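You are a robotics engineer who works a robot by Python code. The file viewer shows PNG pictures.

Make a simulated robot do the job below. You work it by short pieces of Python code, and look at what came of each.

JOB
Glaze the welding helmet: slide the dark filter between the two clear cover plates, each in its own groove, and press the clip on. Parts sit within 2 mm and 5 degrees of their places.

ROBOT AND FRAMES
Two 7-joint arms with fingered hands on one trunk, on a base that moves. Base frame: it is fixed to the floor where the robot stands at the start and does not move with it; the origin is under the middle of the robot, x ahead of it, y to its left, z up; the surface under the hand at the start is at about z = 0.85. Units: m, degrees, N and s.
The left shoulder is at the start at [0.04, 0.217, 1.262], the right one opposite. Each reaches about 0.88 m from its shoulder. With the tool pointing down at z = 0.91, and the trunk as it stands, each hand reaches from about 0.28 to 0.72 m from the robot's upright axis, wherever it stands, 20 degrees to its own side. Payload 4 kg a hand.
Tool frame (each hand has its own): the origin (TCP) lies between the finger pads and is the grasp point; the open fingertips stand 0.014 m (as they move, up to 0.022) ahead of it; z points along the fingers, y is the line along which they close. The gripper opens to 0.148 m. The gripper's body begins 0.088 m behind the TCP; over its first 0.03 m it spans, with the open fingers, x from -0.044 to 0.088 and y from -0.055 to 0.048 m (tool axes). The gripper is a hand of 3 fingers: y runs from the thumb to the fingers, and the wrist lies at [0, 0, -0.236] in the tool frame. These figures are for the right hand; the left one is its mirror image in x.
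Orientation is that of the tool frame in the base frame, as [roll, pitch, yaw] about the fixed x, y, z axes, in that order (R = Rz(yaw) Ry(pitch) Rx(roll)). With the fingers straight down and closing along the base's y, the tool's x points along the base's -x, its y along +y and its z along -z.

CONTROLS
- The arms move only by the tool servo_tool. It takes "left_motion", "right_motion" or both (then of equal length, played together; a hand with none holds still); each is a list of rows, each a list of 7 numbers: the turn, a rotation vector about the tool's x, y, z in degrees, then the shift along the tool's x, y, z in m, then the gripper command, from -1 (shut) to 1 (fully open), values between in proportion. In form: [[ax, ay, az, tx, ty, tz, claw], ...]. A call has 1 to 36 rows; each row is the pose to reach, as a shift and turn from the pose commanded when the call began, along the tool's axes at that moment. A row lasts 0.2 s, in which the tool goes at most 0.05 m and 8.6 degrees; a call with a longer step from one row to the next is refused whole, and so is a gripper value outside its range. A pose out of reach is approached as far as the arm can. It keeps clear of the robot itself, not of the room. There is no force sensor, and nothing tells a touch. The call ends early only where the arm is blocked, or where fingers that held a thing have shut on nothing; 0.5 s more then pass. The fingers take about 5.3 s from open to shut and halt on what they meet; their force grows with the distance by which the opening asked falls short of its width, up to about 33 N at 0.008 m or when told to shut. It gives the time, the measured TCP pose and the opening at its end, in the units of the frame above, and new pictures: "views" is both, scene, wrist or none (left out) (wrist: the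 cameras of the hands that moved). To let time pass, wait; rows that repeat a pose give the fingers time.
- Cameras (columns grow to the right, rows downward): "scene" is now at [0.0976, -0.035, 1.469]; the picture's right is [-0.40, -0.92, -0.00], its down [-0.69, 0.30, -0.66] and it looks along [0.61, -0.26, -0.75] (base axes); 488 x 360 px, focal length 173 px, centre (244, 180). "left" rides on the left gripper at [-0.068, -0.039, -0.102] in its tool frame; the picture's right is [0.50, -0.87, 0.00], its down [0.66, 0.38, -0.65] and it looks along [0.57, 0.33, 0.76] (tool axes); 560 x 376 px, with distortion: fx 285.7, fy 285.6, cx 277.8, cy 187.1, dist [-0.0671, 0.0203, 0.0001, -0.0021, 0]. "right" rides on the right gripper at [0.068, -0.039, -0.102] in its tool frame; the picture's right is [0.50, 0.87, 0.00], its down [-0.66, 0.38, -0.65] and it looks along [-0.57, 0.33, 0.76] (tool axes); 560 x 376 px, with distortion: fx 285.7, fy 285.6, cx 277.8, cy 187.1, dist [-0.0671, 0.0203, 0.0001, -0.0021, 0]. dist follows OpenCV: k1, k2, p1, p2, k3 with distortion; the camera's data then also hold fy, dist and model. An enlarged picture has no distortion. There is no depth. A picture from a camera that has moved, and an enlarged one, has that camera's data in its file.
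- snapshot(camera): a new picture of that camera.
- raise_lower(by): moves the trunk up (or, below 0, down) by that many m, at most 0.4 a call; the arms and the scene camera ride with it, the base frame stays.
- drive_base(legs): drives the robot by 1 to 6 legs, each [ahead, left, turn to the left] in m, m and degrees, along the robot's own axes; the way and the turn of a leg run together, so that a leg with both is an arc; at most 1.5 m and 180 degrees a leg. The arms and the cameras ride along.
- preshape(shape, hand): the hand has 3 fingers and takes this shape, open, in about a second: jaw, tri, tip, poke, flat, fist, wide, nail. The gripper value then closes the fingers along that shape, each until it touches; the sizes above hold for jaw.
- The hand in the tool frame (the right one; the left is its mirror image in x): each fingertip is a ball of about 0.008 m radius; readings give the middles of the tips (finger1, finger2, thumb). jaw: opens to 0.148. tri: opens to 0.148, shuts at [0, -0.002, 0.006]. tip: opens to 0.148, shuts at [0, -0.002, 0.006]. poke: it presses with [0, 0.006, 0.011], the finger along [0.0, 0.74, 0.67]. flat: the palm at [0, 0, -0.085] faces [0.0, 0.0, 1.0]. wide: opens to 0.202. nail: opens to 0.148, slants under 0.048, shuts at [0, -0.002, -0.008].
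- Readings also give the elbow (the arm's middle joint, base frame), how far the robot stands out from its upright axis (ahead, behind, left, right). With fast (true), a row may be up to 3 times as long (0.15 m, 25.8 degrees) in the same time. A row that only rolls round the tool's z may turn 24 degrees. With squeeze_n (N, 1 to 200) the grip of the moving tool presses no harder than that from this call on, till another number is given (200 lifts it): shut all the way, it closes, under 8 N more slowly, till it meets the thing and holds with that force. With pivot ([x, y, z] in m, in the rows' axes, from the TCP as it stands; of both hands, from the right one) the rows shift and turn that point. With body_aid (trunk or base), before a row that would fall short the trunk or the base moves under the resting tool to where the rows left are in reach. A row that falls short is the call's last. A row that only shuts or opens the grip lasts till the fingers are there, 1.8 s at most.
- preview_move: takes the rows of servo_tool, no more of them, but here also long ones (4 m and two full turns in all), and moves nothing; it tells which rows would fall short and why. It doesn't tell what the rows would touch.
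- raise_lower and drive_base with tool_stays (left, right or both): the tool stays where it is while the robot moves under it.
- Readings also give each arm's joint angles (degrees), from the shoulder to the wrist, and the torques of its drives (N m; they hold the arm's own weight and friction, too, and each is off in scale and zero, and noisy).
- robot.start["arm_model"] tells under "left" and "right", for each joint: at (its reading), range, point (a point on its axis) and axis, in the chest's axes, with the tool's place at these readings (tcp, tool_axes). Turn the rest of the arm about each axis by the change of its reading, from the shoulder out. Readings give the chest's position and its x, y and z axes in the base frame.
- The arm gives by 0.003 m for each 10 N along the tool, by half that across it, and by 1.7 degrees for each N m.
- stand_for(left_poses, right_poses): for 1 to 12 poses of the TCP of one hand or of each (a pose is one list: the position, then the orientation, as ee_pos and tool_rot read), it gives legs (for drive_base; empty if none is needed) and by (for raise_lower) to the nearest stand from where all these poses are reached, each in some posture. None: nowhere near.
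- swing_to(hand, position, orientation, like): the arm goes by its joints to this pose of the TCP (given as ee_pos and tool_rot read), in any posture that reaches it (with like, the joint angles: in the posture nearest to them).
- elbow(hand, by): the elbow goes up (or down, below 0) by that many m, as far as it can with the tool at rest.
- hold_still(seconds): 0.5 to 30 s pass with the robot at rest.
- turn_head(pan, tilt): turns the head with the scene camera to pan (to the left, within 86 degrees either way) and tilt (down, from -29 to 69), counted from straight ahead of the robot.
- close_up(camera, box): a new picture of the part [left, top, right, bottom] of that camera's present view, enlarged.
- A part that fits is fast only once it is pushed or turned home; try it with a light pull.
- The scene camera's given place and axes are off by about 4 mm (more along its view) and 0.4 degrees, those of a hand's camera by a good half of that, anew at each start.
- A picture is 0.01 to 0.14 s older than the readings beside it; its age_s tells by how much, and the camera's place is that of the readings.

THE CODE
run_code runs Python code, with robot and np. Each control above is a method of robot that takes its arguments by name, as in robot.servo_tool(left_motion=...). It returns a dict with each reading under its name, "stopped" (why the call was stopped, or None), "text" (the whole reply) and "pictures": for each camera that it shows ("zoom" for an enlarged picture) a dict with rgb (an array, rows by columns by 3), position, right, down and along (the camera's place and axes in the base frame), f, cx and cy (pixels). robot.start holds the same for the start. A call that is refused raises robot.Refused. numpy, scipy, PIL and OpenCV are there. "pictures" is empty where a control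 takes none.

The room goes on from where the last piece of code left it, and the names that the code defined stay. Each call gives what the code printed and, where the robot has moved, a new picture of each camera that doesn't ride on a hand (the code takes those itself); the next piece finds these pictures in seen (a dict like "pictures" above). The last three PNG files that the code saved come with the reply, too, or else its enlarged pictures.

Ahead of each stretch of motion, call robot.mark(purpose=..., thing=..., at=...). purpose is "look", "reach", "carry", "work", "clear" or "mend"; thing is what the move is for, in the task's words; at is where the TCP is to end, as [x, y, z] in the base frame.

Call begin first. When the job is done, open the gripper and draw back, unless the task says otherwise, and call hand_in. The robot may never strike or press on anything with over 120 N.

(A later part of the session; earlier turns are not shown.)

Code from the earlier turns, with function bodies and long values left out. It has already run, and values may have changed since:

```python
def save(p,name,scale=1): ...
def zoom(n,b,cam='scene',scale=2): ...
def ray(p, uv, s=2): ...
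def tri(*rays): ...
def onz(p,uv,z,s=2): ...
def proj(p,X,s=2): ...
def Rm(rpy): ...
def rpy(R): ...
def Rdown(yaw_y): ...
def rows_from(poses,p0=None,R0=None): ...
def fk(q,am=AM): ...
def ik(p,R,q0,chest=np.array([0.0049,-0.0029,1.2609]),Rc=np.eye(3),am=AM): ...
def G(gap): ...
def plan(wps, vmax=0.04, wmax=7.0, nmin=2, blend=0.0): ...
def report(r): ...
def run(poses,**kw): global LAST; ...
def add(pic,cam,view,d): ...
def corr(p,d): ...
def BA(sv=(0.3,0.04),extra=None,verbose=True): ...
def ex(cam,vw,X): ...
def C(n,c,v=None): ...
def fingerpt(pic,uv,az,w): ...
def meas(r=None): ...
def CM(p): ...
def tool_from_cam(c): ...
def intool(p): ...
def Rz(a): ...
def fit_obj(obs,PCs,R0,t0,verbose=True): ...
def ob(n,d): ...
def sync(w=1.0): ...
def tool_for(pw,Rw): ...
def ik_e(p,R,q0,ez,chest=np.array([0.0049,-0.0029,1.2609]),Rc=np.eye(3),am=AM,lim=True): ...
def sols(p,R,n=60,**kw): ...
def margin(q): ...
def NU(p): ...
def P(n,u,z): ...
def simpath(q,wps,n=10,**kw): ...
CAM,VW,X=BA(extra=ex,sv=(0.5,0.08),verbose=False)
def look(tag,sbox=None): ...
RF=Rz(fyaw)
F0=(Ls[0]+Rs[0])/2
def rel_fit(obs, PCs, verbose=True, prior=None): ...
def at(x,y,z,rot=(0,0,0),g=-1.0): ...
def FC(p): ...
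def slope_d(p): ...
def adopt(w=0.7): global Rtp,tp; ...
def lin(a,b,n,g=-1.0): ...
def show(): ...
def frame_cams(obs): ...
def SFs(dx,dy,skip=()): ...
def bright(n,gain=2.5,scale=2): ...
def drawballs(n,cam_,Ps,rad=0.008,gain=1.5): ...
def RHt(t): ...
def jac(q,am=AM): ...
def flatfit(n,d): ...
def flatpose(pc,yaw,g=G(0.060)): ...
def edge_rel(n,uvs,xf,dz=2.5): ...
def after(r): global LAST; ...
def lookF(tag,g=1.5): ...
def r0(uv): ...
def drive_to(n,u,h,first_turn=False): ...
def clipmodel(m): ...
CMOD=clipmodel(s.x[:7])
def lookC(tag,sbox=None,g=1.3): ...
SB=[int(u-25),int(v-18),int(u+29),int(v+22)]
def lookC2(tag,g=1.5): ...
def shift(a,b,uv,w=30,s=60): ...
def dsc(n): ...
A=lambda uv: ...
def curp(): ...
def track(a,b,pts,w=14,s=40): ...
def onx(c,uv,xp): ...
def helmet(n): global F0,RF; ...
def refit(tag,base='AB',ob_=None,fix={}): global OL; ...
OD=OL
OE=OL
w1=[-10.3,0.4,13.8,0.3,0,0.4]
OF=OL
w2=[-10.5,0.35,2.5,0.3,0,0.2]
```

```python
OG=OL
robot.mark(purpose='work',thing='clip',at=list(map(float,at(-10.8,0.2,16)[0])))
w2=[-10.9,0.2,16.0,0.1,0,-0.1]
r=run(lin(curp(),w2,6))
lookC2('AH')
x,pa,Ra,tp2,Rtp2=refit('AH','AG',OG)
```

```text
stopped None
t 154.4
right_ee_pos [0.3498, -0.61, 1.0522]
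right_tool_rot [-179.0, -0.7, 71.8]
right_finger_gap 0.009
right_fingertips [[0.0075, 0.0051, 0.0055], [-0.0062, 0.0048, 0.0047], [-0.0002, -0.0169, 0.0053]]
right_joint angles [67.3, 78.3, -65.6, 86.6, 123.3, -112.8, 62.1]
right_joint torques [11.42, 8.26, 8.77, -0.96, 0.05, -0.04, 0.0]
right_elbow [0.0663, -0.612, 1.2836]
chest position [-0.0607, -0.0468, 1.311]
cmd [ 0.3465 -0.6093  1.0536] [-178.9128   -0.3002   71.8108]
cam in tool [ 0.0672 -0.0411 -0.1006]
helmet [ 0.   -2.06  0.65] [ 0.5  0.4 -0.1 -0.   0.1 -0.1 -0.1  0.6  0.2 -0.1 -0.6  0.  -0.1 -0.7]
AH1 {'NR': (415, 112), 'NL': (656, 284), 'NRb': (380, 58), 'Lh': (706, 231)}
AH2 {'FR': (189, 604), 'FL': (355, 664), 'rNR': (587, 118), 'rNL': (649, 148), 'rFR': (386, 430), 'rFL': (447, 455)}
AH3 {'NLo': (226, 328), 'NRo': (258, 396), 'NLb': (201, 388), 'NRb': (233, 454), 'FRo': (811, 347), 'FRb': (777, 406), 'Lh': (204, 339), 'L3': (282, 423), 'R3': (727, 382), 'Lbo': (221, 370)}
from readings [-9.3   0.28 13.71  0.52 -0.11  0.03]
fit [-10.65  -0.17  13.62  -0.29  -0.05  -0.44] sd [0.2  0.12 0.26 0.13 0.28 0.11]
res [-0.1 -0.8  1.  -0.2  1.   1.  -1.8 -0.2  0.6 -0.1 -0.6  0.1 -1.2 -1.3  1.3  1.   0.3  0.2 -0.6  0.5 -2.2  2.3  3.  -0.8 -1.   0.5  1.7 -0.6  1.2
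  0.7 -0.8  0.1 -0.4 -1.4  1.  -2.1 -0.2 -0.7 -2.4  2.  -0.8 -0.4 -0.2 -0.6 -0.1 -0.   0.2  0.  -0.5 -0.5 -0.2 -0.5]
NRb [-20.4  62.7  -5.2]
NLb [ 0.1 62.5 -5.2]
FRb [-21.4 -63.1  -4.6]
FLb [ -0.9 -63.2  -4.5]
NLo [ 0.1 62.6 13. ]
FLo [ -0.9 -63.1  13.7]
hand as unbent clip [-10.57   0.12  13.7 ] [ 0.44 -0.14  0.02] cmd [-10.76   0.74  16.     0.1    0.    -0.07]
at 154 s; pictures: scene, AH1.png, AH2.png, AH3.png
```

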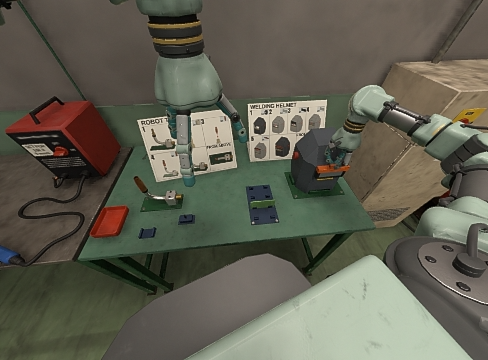

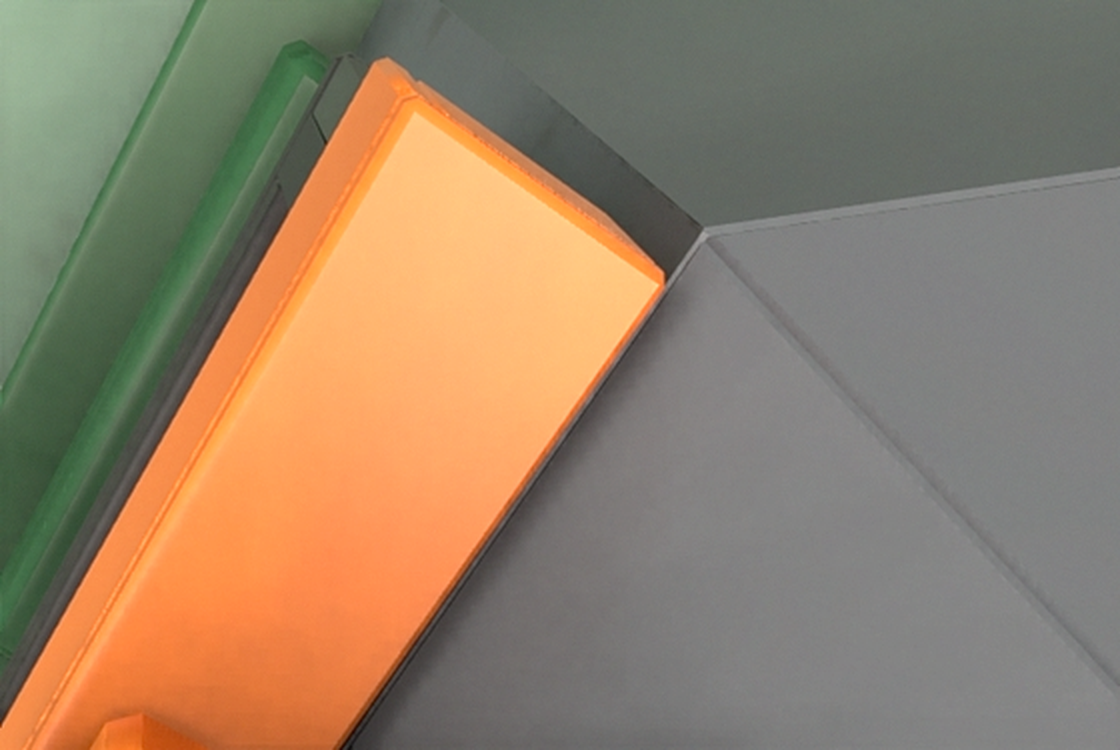

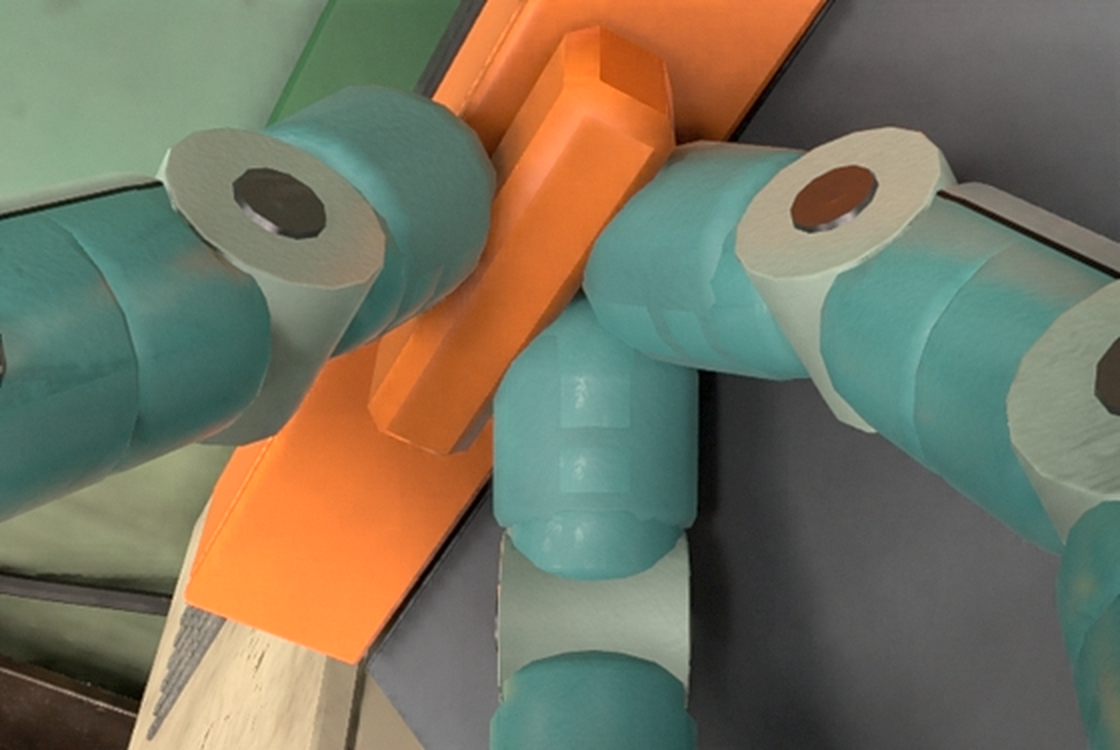

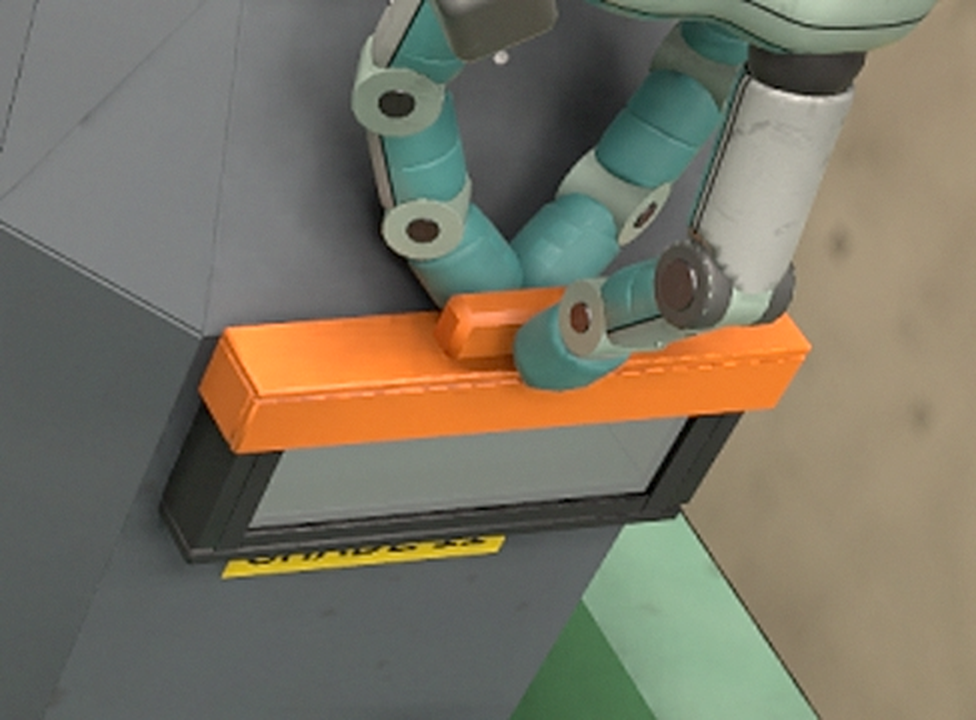

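```python
OH=OL
w2=curp()+[0,0,2.2,0,0,0]
r=run(lin(curp(),w2,2))
lookC2('AI')
x,pa,Ra,tp2,Rtp2=refit('AI','AH',OH)
print([shift('AH3','AI3',uv,w=13,s=20)[0].round(1) for uv in [(188,557),(249,528),(647,493),(224,575),(499,551),(233,454),(777,406),(226,328),(811,347)]])
```

```text
stopped None
t 155.2
right_ee_pos [0.3489, -0.6092, 1.053]
right_tool_rot [-178.9, -0.3, 71.8]
right_finger_gap 0.0089
right_fingertips [[0.0075, 0.0051, 0.0055], [-0.0062, 0.0048, 0.0047], [-0.0002, -0.0169, 0.0053]]
right_joint angles [67.8, 78.2, -65.7, 86.8, 123.3, -113.7, 63.0]
right_joint torques [11.99, 7.82, 8.92, -0.56, 0.28, -0.19, 0.02]
right_elbow [0.0652, -0.6139, 1.2817]
chest position [-0.0616, -0.0486, 1.3107]
cmd [ 0.3465 -0.6093  1.0558] [-178.9128   -0.3002   71.8108]
cam in tool [ 0.0671 -0.0404 -0.102 ]
helmet [ 0.73 -2.86  0.14] [-0.4  0.  -0.3  0.3 -0.7  1.3  8.  -1.6  0.5 -0.4  0.4 -0.4 -0.   0.3]
AI1 {'NR': (426, 116), 'NL': (666, 289), 'NRb': (391, 58), 'Lh': (717, 236)}
AI2 {'FR': (194, 596), 'FL': (358, 654), 'rNR': (592, 119), 'rNL': (653, 150), 'rFR': (388, 427), 'rFL': (451, 451)}
AI3 {'NLo': (228, 322), 'NRo': (259, 390), 'NLb': (202, 383), 'NRb': (234, 448), 'FRo': (814, 345), 'FRb': (780, 404), 'Lh': (205, 334), 'L3': (283, 419), 'R3': (729, 381), 'Lbo': (222, 366)}
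from readings [-10.62   0.89  16.01   0.02   0.06   0.41]
fit [-10.68  -0.14  14.14  -0.15   0.1   -0.29] sd [0.2  0.13 0.26 0.13 0.28 0.11]
res [-0.3 -0.8  1.  -0.5  1.2  1.1 -2.3  0.   0.1 -0.7 -0.5  0.8 -1.  -1.2  1.6  0.9  0.8  0.1 -0.5  0.6 -1.7  2.2  3.  -0.5 -0.9  0.4  2.1 -0.7  1.4
  0.7 -1.1  0.3 -0.8 -1.4  0.7 -2.1 -0.1 -0.9 -2.7  2.  -0.4 -0.5  0.9 -1.  -0.2 -0.3  0.2  0.1 -0.5 -0.4 -0.3 -0.5]
NRb [-20.6  62.7  -4.5]
NLb [-0.2 62.6 -4.5]
FRb [-21.3 -63.   -4.2]
FLb [ -0.8 -63.1  -4.2]
NLo [-0.1 62.7 13.7]
FLo [ -0.7 -63.1  14. ]
hand as unbent clip [-10.98   0.01  14.66] [-0.13  0.03  0.42] cmd [-11.49   1.45  18.2    0.1    0.     0.44]
[array([ 1.3, -4.1], dtype=float32), array([ 0.9, -4.2], dtype=float32), array([ 2.3, -2. ], dtype=float32), array([ 1.3, -3.1], dtype=float32), array([ 1.5, -1.4], dtype=float32), array([ 0.9, -5.6], dtype=float32), array([ 3.1, -2.6], dtype=float32), array([ 1.5, -5.7], dtype=float32), array([ 2.7, -2.8], dtype=float32)]
at 155 s; pictures: scene, AI1.png, AI2.png, AI3.png
```

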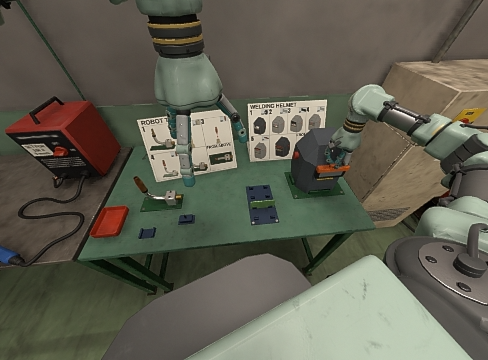

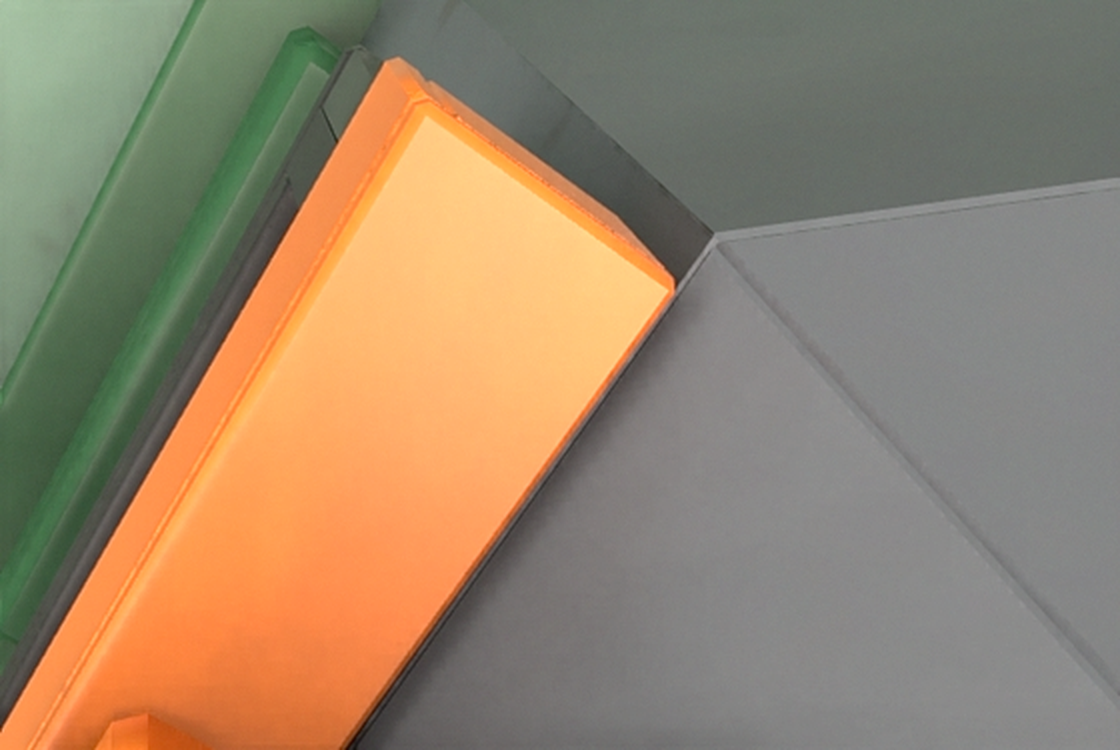

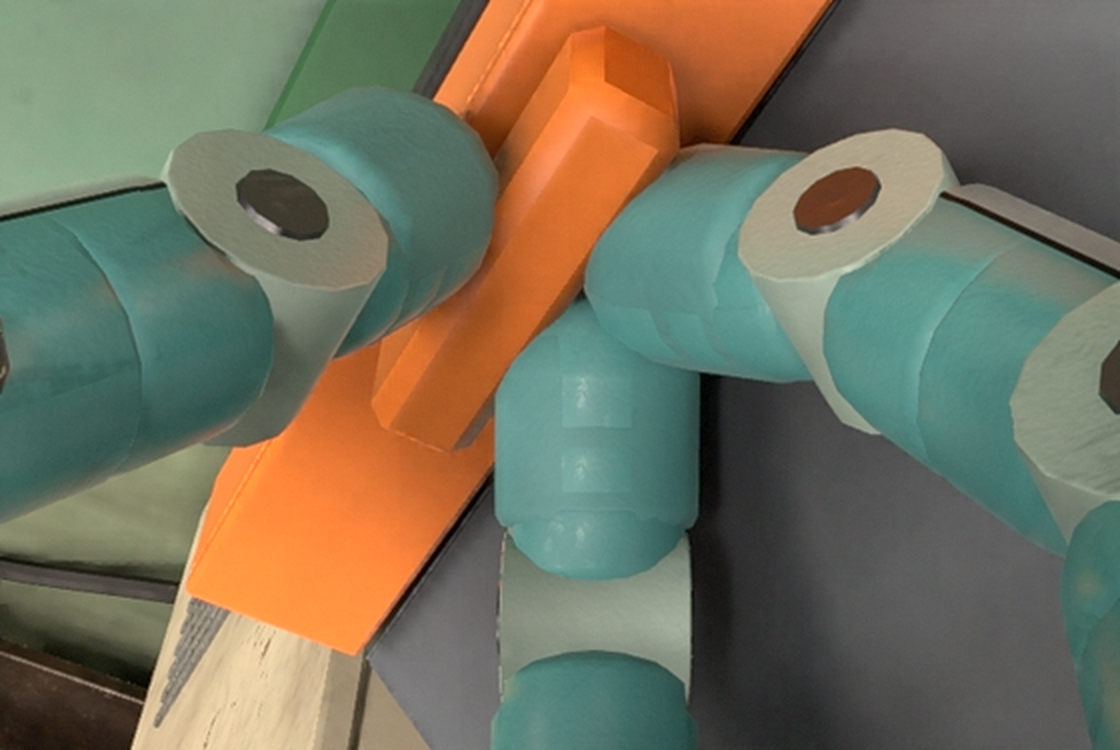

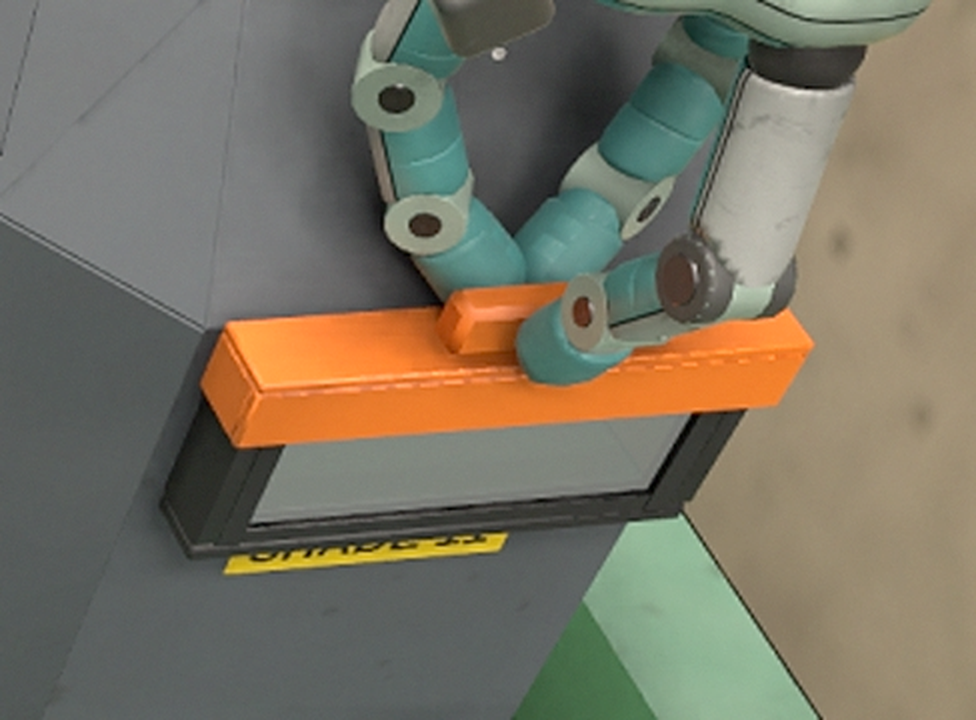

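```python
helmet('AH3')
c0=curp();print(c0)
go=G(0.026)
def w(dx,z,g): 
    return at(c0[0]+dx,c0[1],z,c0[3:],g)
poses=[w(0,15.5,-1.0),w(0,13.6,-1.0),w(-0.2,13.6,go),w(-0.8,13.7,go),w(-1.6,14.0,go),w(-2.2,14.6,go),w(-2.5,15.5,go)]
robot.mark(purpose='clear',thing='clip',at=list(map(float,at(-90,0,130)[0])))
r=run(poses)
lookC2('AJ')
```

```text
helmet [ 0.   -2.06  0.65] [ 0.5  0.4 -0.1 -0.   0.1 -0.1 -0.1  0.6  0.2 -0.1 -0.6  0.  -0.1 -0.7]
[-10.7608   0.7411  18.2      0.1      0.      -0.0685]
stopped None
t 157.9
right_ee_pos [0.3458, -0.6092, 1.0534]
right_tool_rot [-178.9, -0.3, 71.8]
right_finger_gap 0.0253
right_fingertips [[0.0189, 0.0111, 0.007], [-0.0185, 0.0105, 0.0067], [-0.0001, -0.0216, 0.0059]]
right_joint angles [67.5, 78.3, -65.6, 86.9, 123.4, -113.5, 62.8]
right_joint torques [10.36, 5.97, 7.49, -1.14, -0.21, 0.17, 0.05]
right_elbow [0.0679, -0.6123, 1.286]
chest position [-0.0642, -0.0474, 1.3109]
cmd [ 0.3441 -0.6086  1.0531] [-178.9128   -0.3002   71.8108]
cam in tool [ 0.0683 -0.0409 -0.1028]
at 158 s; pictures: scene, AJ1.png, AJ2.png, AJ3.png
```

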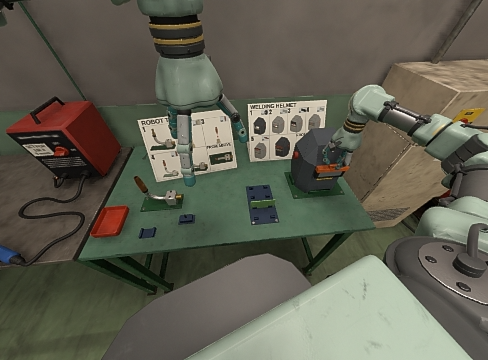

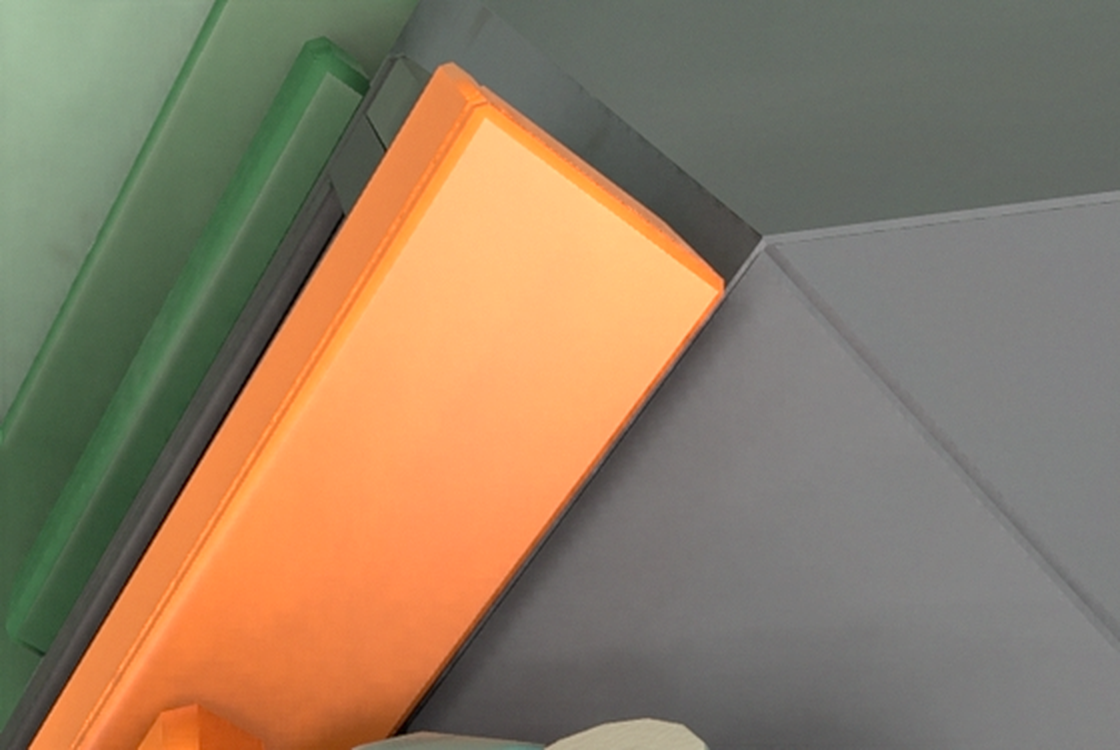

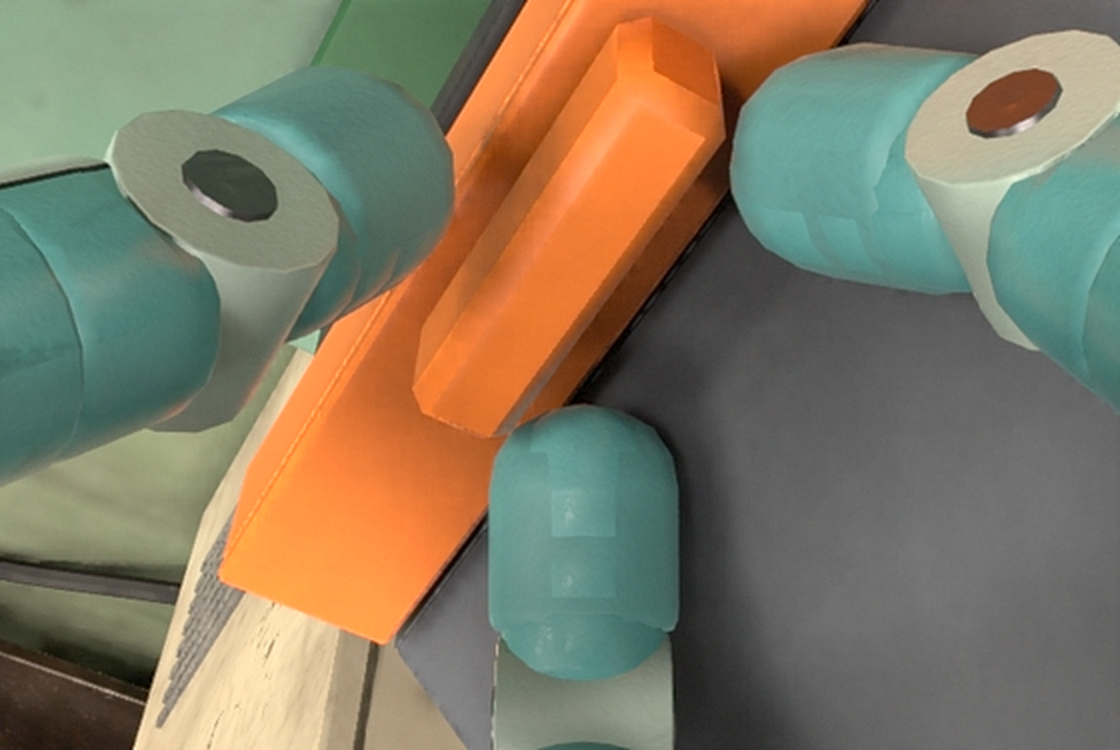

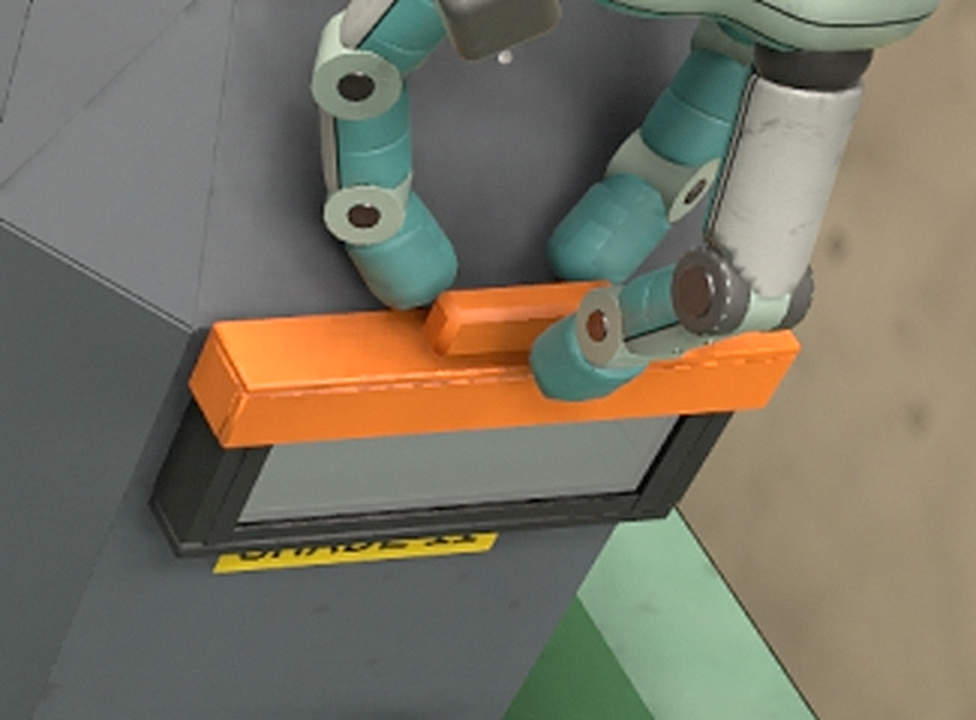

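```python
pts=[(-2.8,19,go),(-3,26,go),(-3.5,36,go),(-6,49,go),(-13,64,go),(-24,79,G(0.035)),(-38,93,G(0.045)),(-53,105,G(0.055)),(-67,114,G(0.06)),(-78,120,G(0.06)),(-85,124,G(0.06)),(-88,125,G(0.06))]
poses=[w(*p) for p in pts]
pv=robot.preview_move(right_motion=rows_from(poses));print(pv['text'])
```

```text
every row is in reach
right fingertips at the last pose, as now bent (base frame): [[0.281, -0.568, 1.155], [0.269, -0.604, 1.154], [0.245, -0.576, 1.156]]
at 158 s; pictures: scene
```

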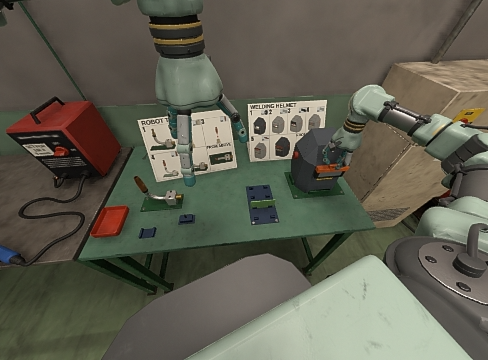

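```python
robot.mark(purpose='clear',thing='clip',at=list(map(float,poses[-1][0])))
r=run(poses)
zoom('AK3',SB,'scene');bright('AK3',1.5)
zoom('AK4',[235,115,380,240],'scene');bright('AK4',1.4)
c=r['pictures']['right']
uv=np.array([proj(corr(c,CAM['r']),F0+RF@np.array(q)/1000)[0]/2 for q in ([-10,70,10],[-10,-70,10],[-25,70,-45],[-25,-70,-45])]);print(uv)
b=[int(max(0,uv[:,0].min()-15)),int(max(0,uv[:,1].min()-10)),int(uv[:,0].max()+15),int(uv[:,1].max()+10)]
zoom('AK1',b,'right');bright('AK1',1.5)
```

```text
stopped None
t 160.8
right_ee_pos [0.264, -0.5838, 1.1618]
right_tool_rot [-179.1, -0.3, 71.8]
right_finger_gap 0.0592
right_fingertips [[0.0324, 0.0195, 0.006], [-0.0325, 0.0188, 0.0062], [-0.0003, -0.0387, 0.0062]]
right_joint angles [80.7, 89.6, -63.7, 105.2, 146.5, -136.3, 85.6]
right_joint torques [7.02, 3.67, 7.54, -1.63, 0.17, -0.01, 0.01]
right_elbow [0.0018, -0.6267, 1.3194]
chest position [-0.0638, -0.0478, 1.3109]
cmd [ 0.2625 -0.5831  1.1626] [-178.9128   -0.3002   71.8108]
cam in tool [ 0.0684 -0.0385 -0.1025]
[[411.4814  51.5756]
 [313.3248 174.3003]
 [378.2156  26.8296]
 [298.5663 140.804 ]]
at 161 s; pictures: scene, AK3.png, AK4.png, AK1.png
```

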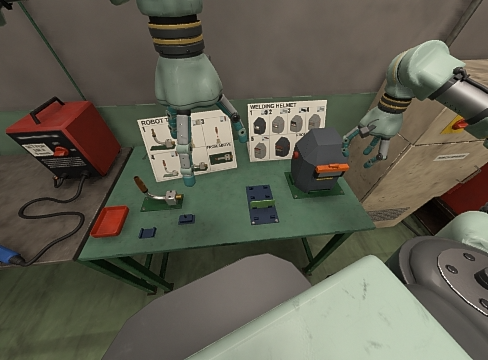

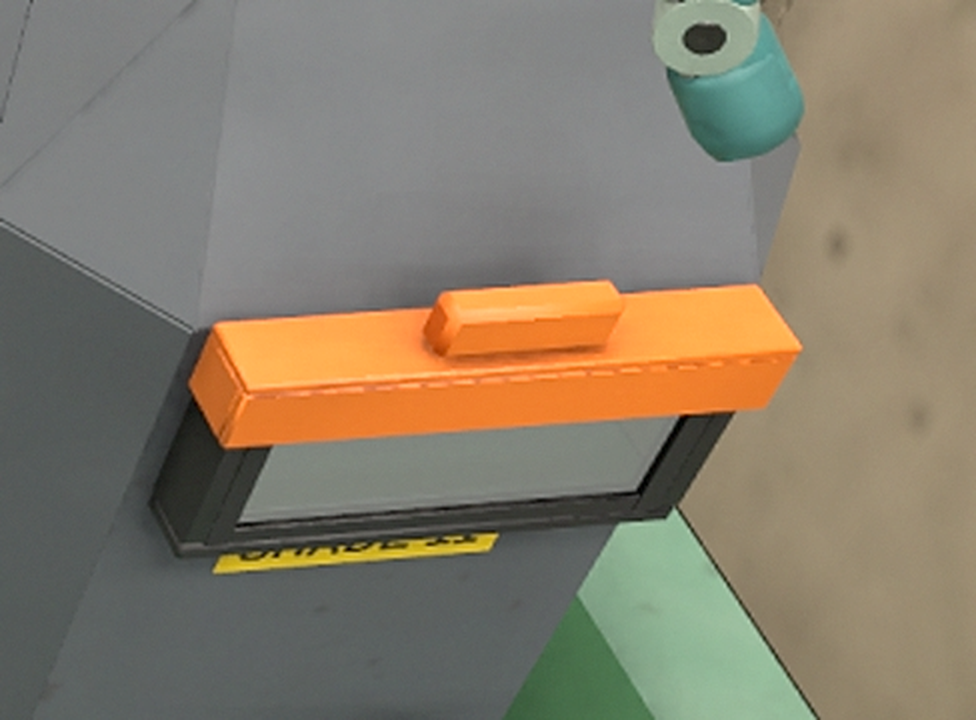

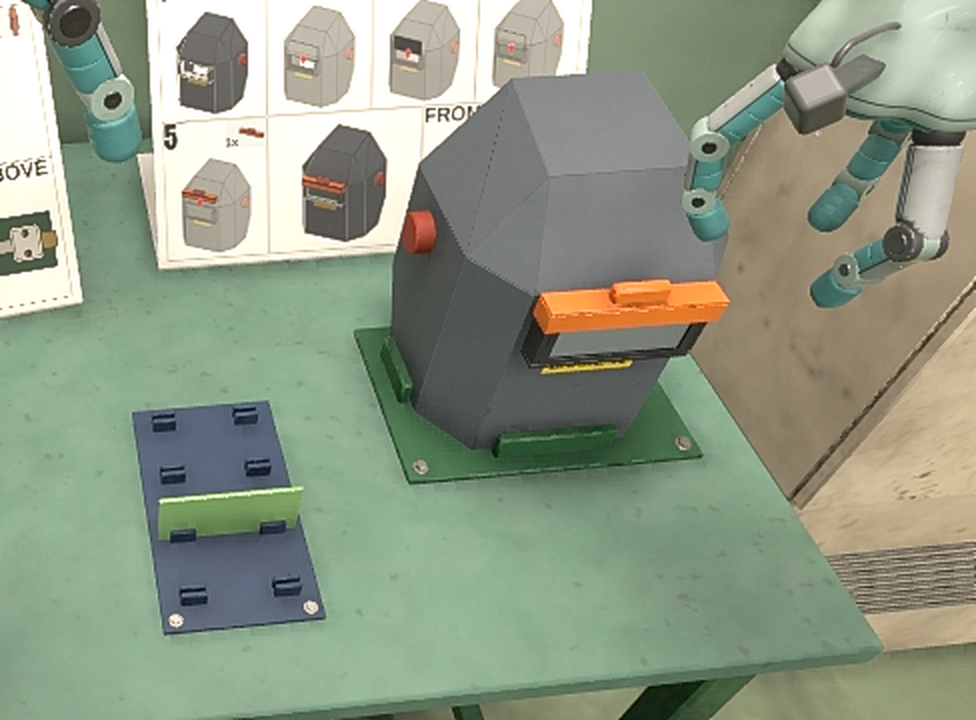

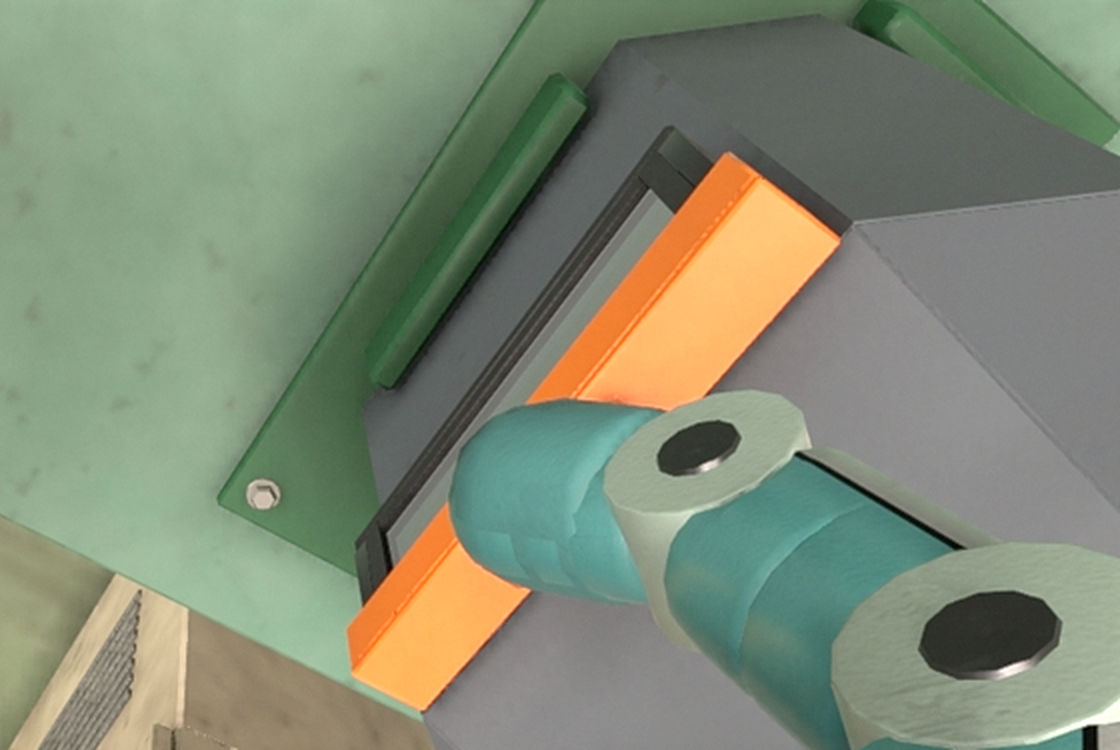

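```python
x,pa,Ra,tp2,Rtp2=rel_fit({'AJ1':('r',dict(NR=(484,116),NL=(716,291),NRb=(441,64),Lh=(764,239))),
 'AJ2':('r',dict(FR=(222,580),FL=(386,644))),
 'AJ3':('s',dict(**track('AH3','AK3',{k:v for k,v in OH['AH3'][1].items() if k in CMOD},w=12),**helmet('AK3')))},CMOD)
print([shift('AJ3','AK3',uv,w=13,s=20)[0].round(1) for uv in [(178,552),(640,492),(224,447),(765,408)]])
```

```text
helmet [ 1.12 -0.47 -0.08] [-0.2  0.3 -0.  -0.2 -0.4  0.1  1.3 -1.2 -0.1 -0.2  0.3  0.1 -0.   0.2]
from readings [-14.45  -1.12  17.12   0.13   0.01   0.56]
fit [-10.86  -0.11  13.64  -0.31  -0.23  -0.57] sd [0.21 0.13 0.26 0.15 0.38 0.12]
res [-0.2  0.  -0.1 -0.8  2.1  0.2 -1.8 -0.2  1.1  0.9 -1.   0.2 -2.   2.   2.7 -0.8 -0.8  0.4  1.3 -0.7  1.5  0.9 -0.7  0.3 -0.3 -1.2  1.2 -2.1 -0.8
 -0.9 -2.2  2.1 -0.1 -0.4  0.6 -0.8  0.3 -0.7  0.  -0.1 -0.2 -0.3 -0.5 -0.3]
[array([0.1, 0.4], dtype=float32), array([0.8, 0.1], dtype=float32), array([0.2, 0.3], dtype=float32), array([1. , 0.3], dtype=float32)]
at 161 s; pictures: none, as the robot has not moved
```

Request:
hand_in()

```text
Handed in.
```

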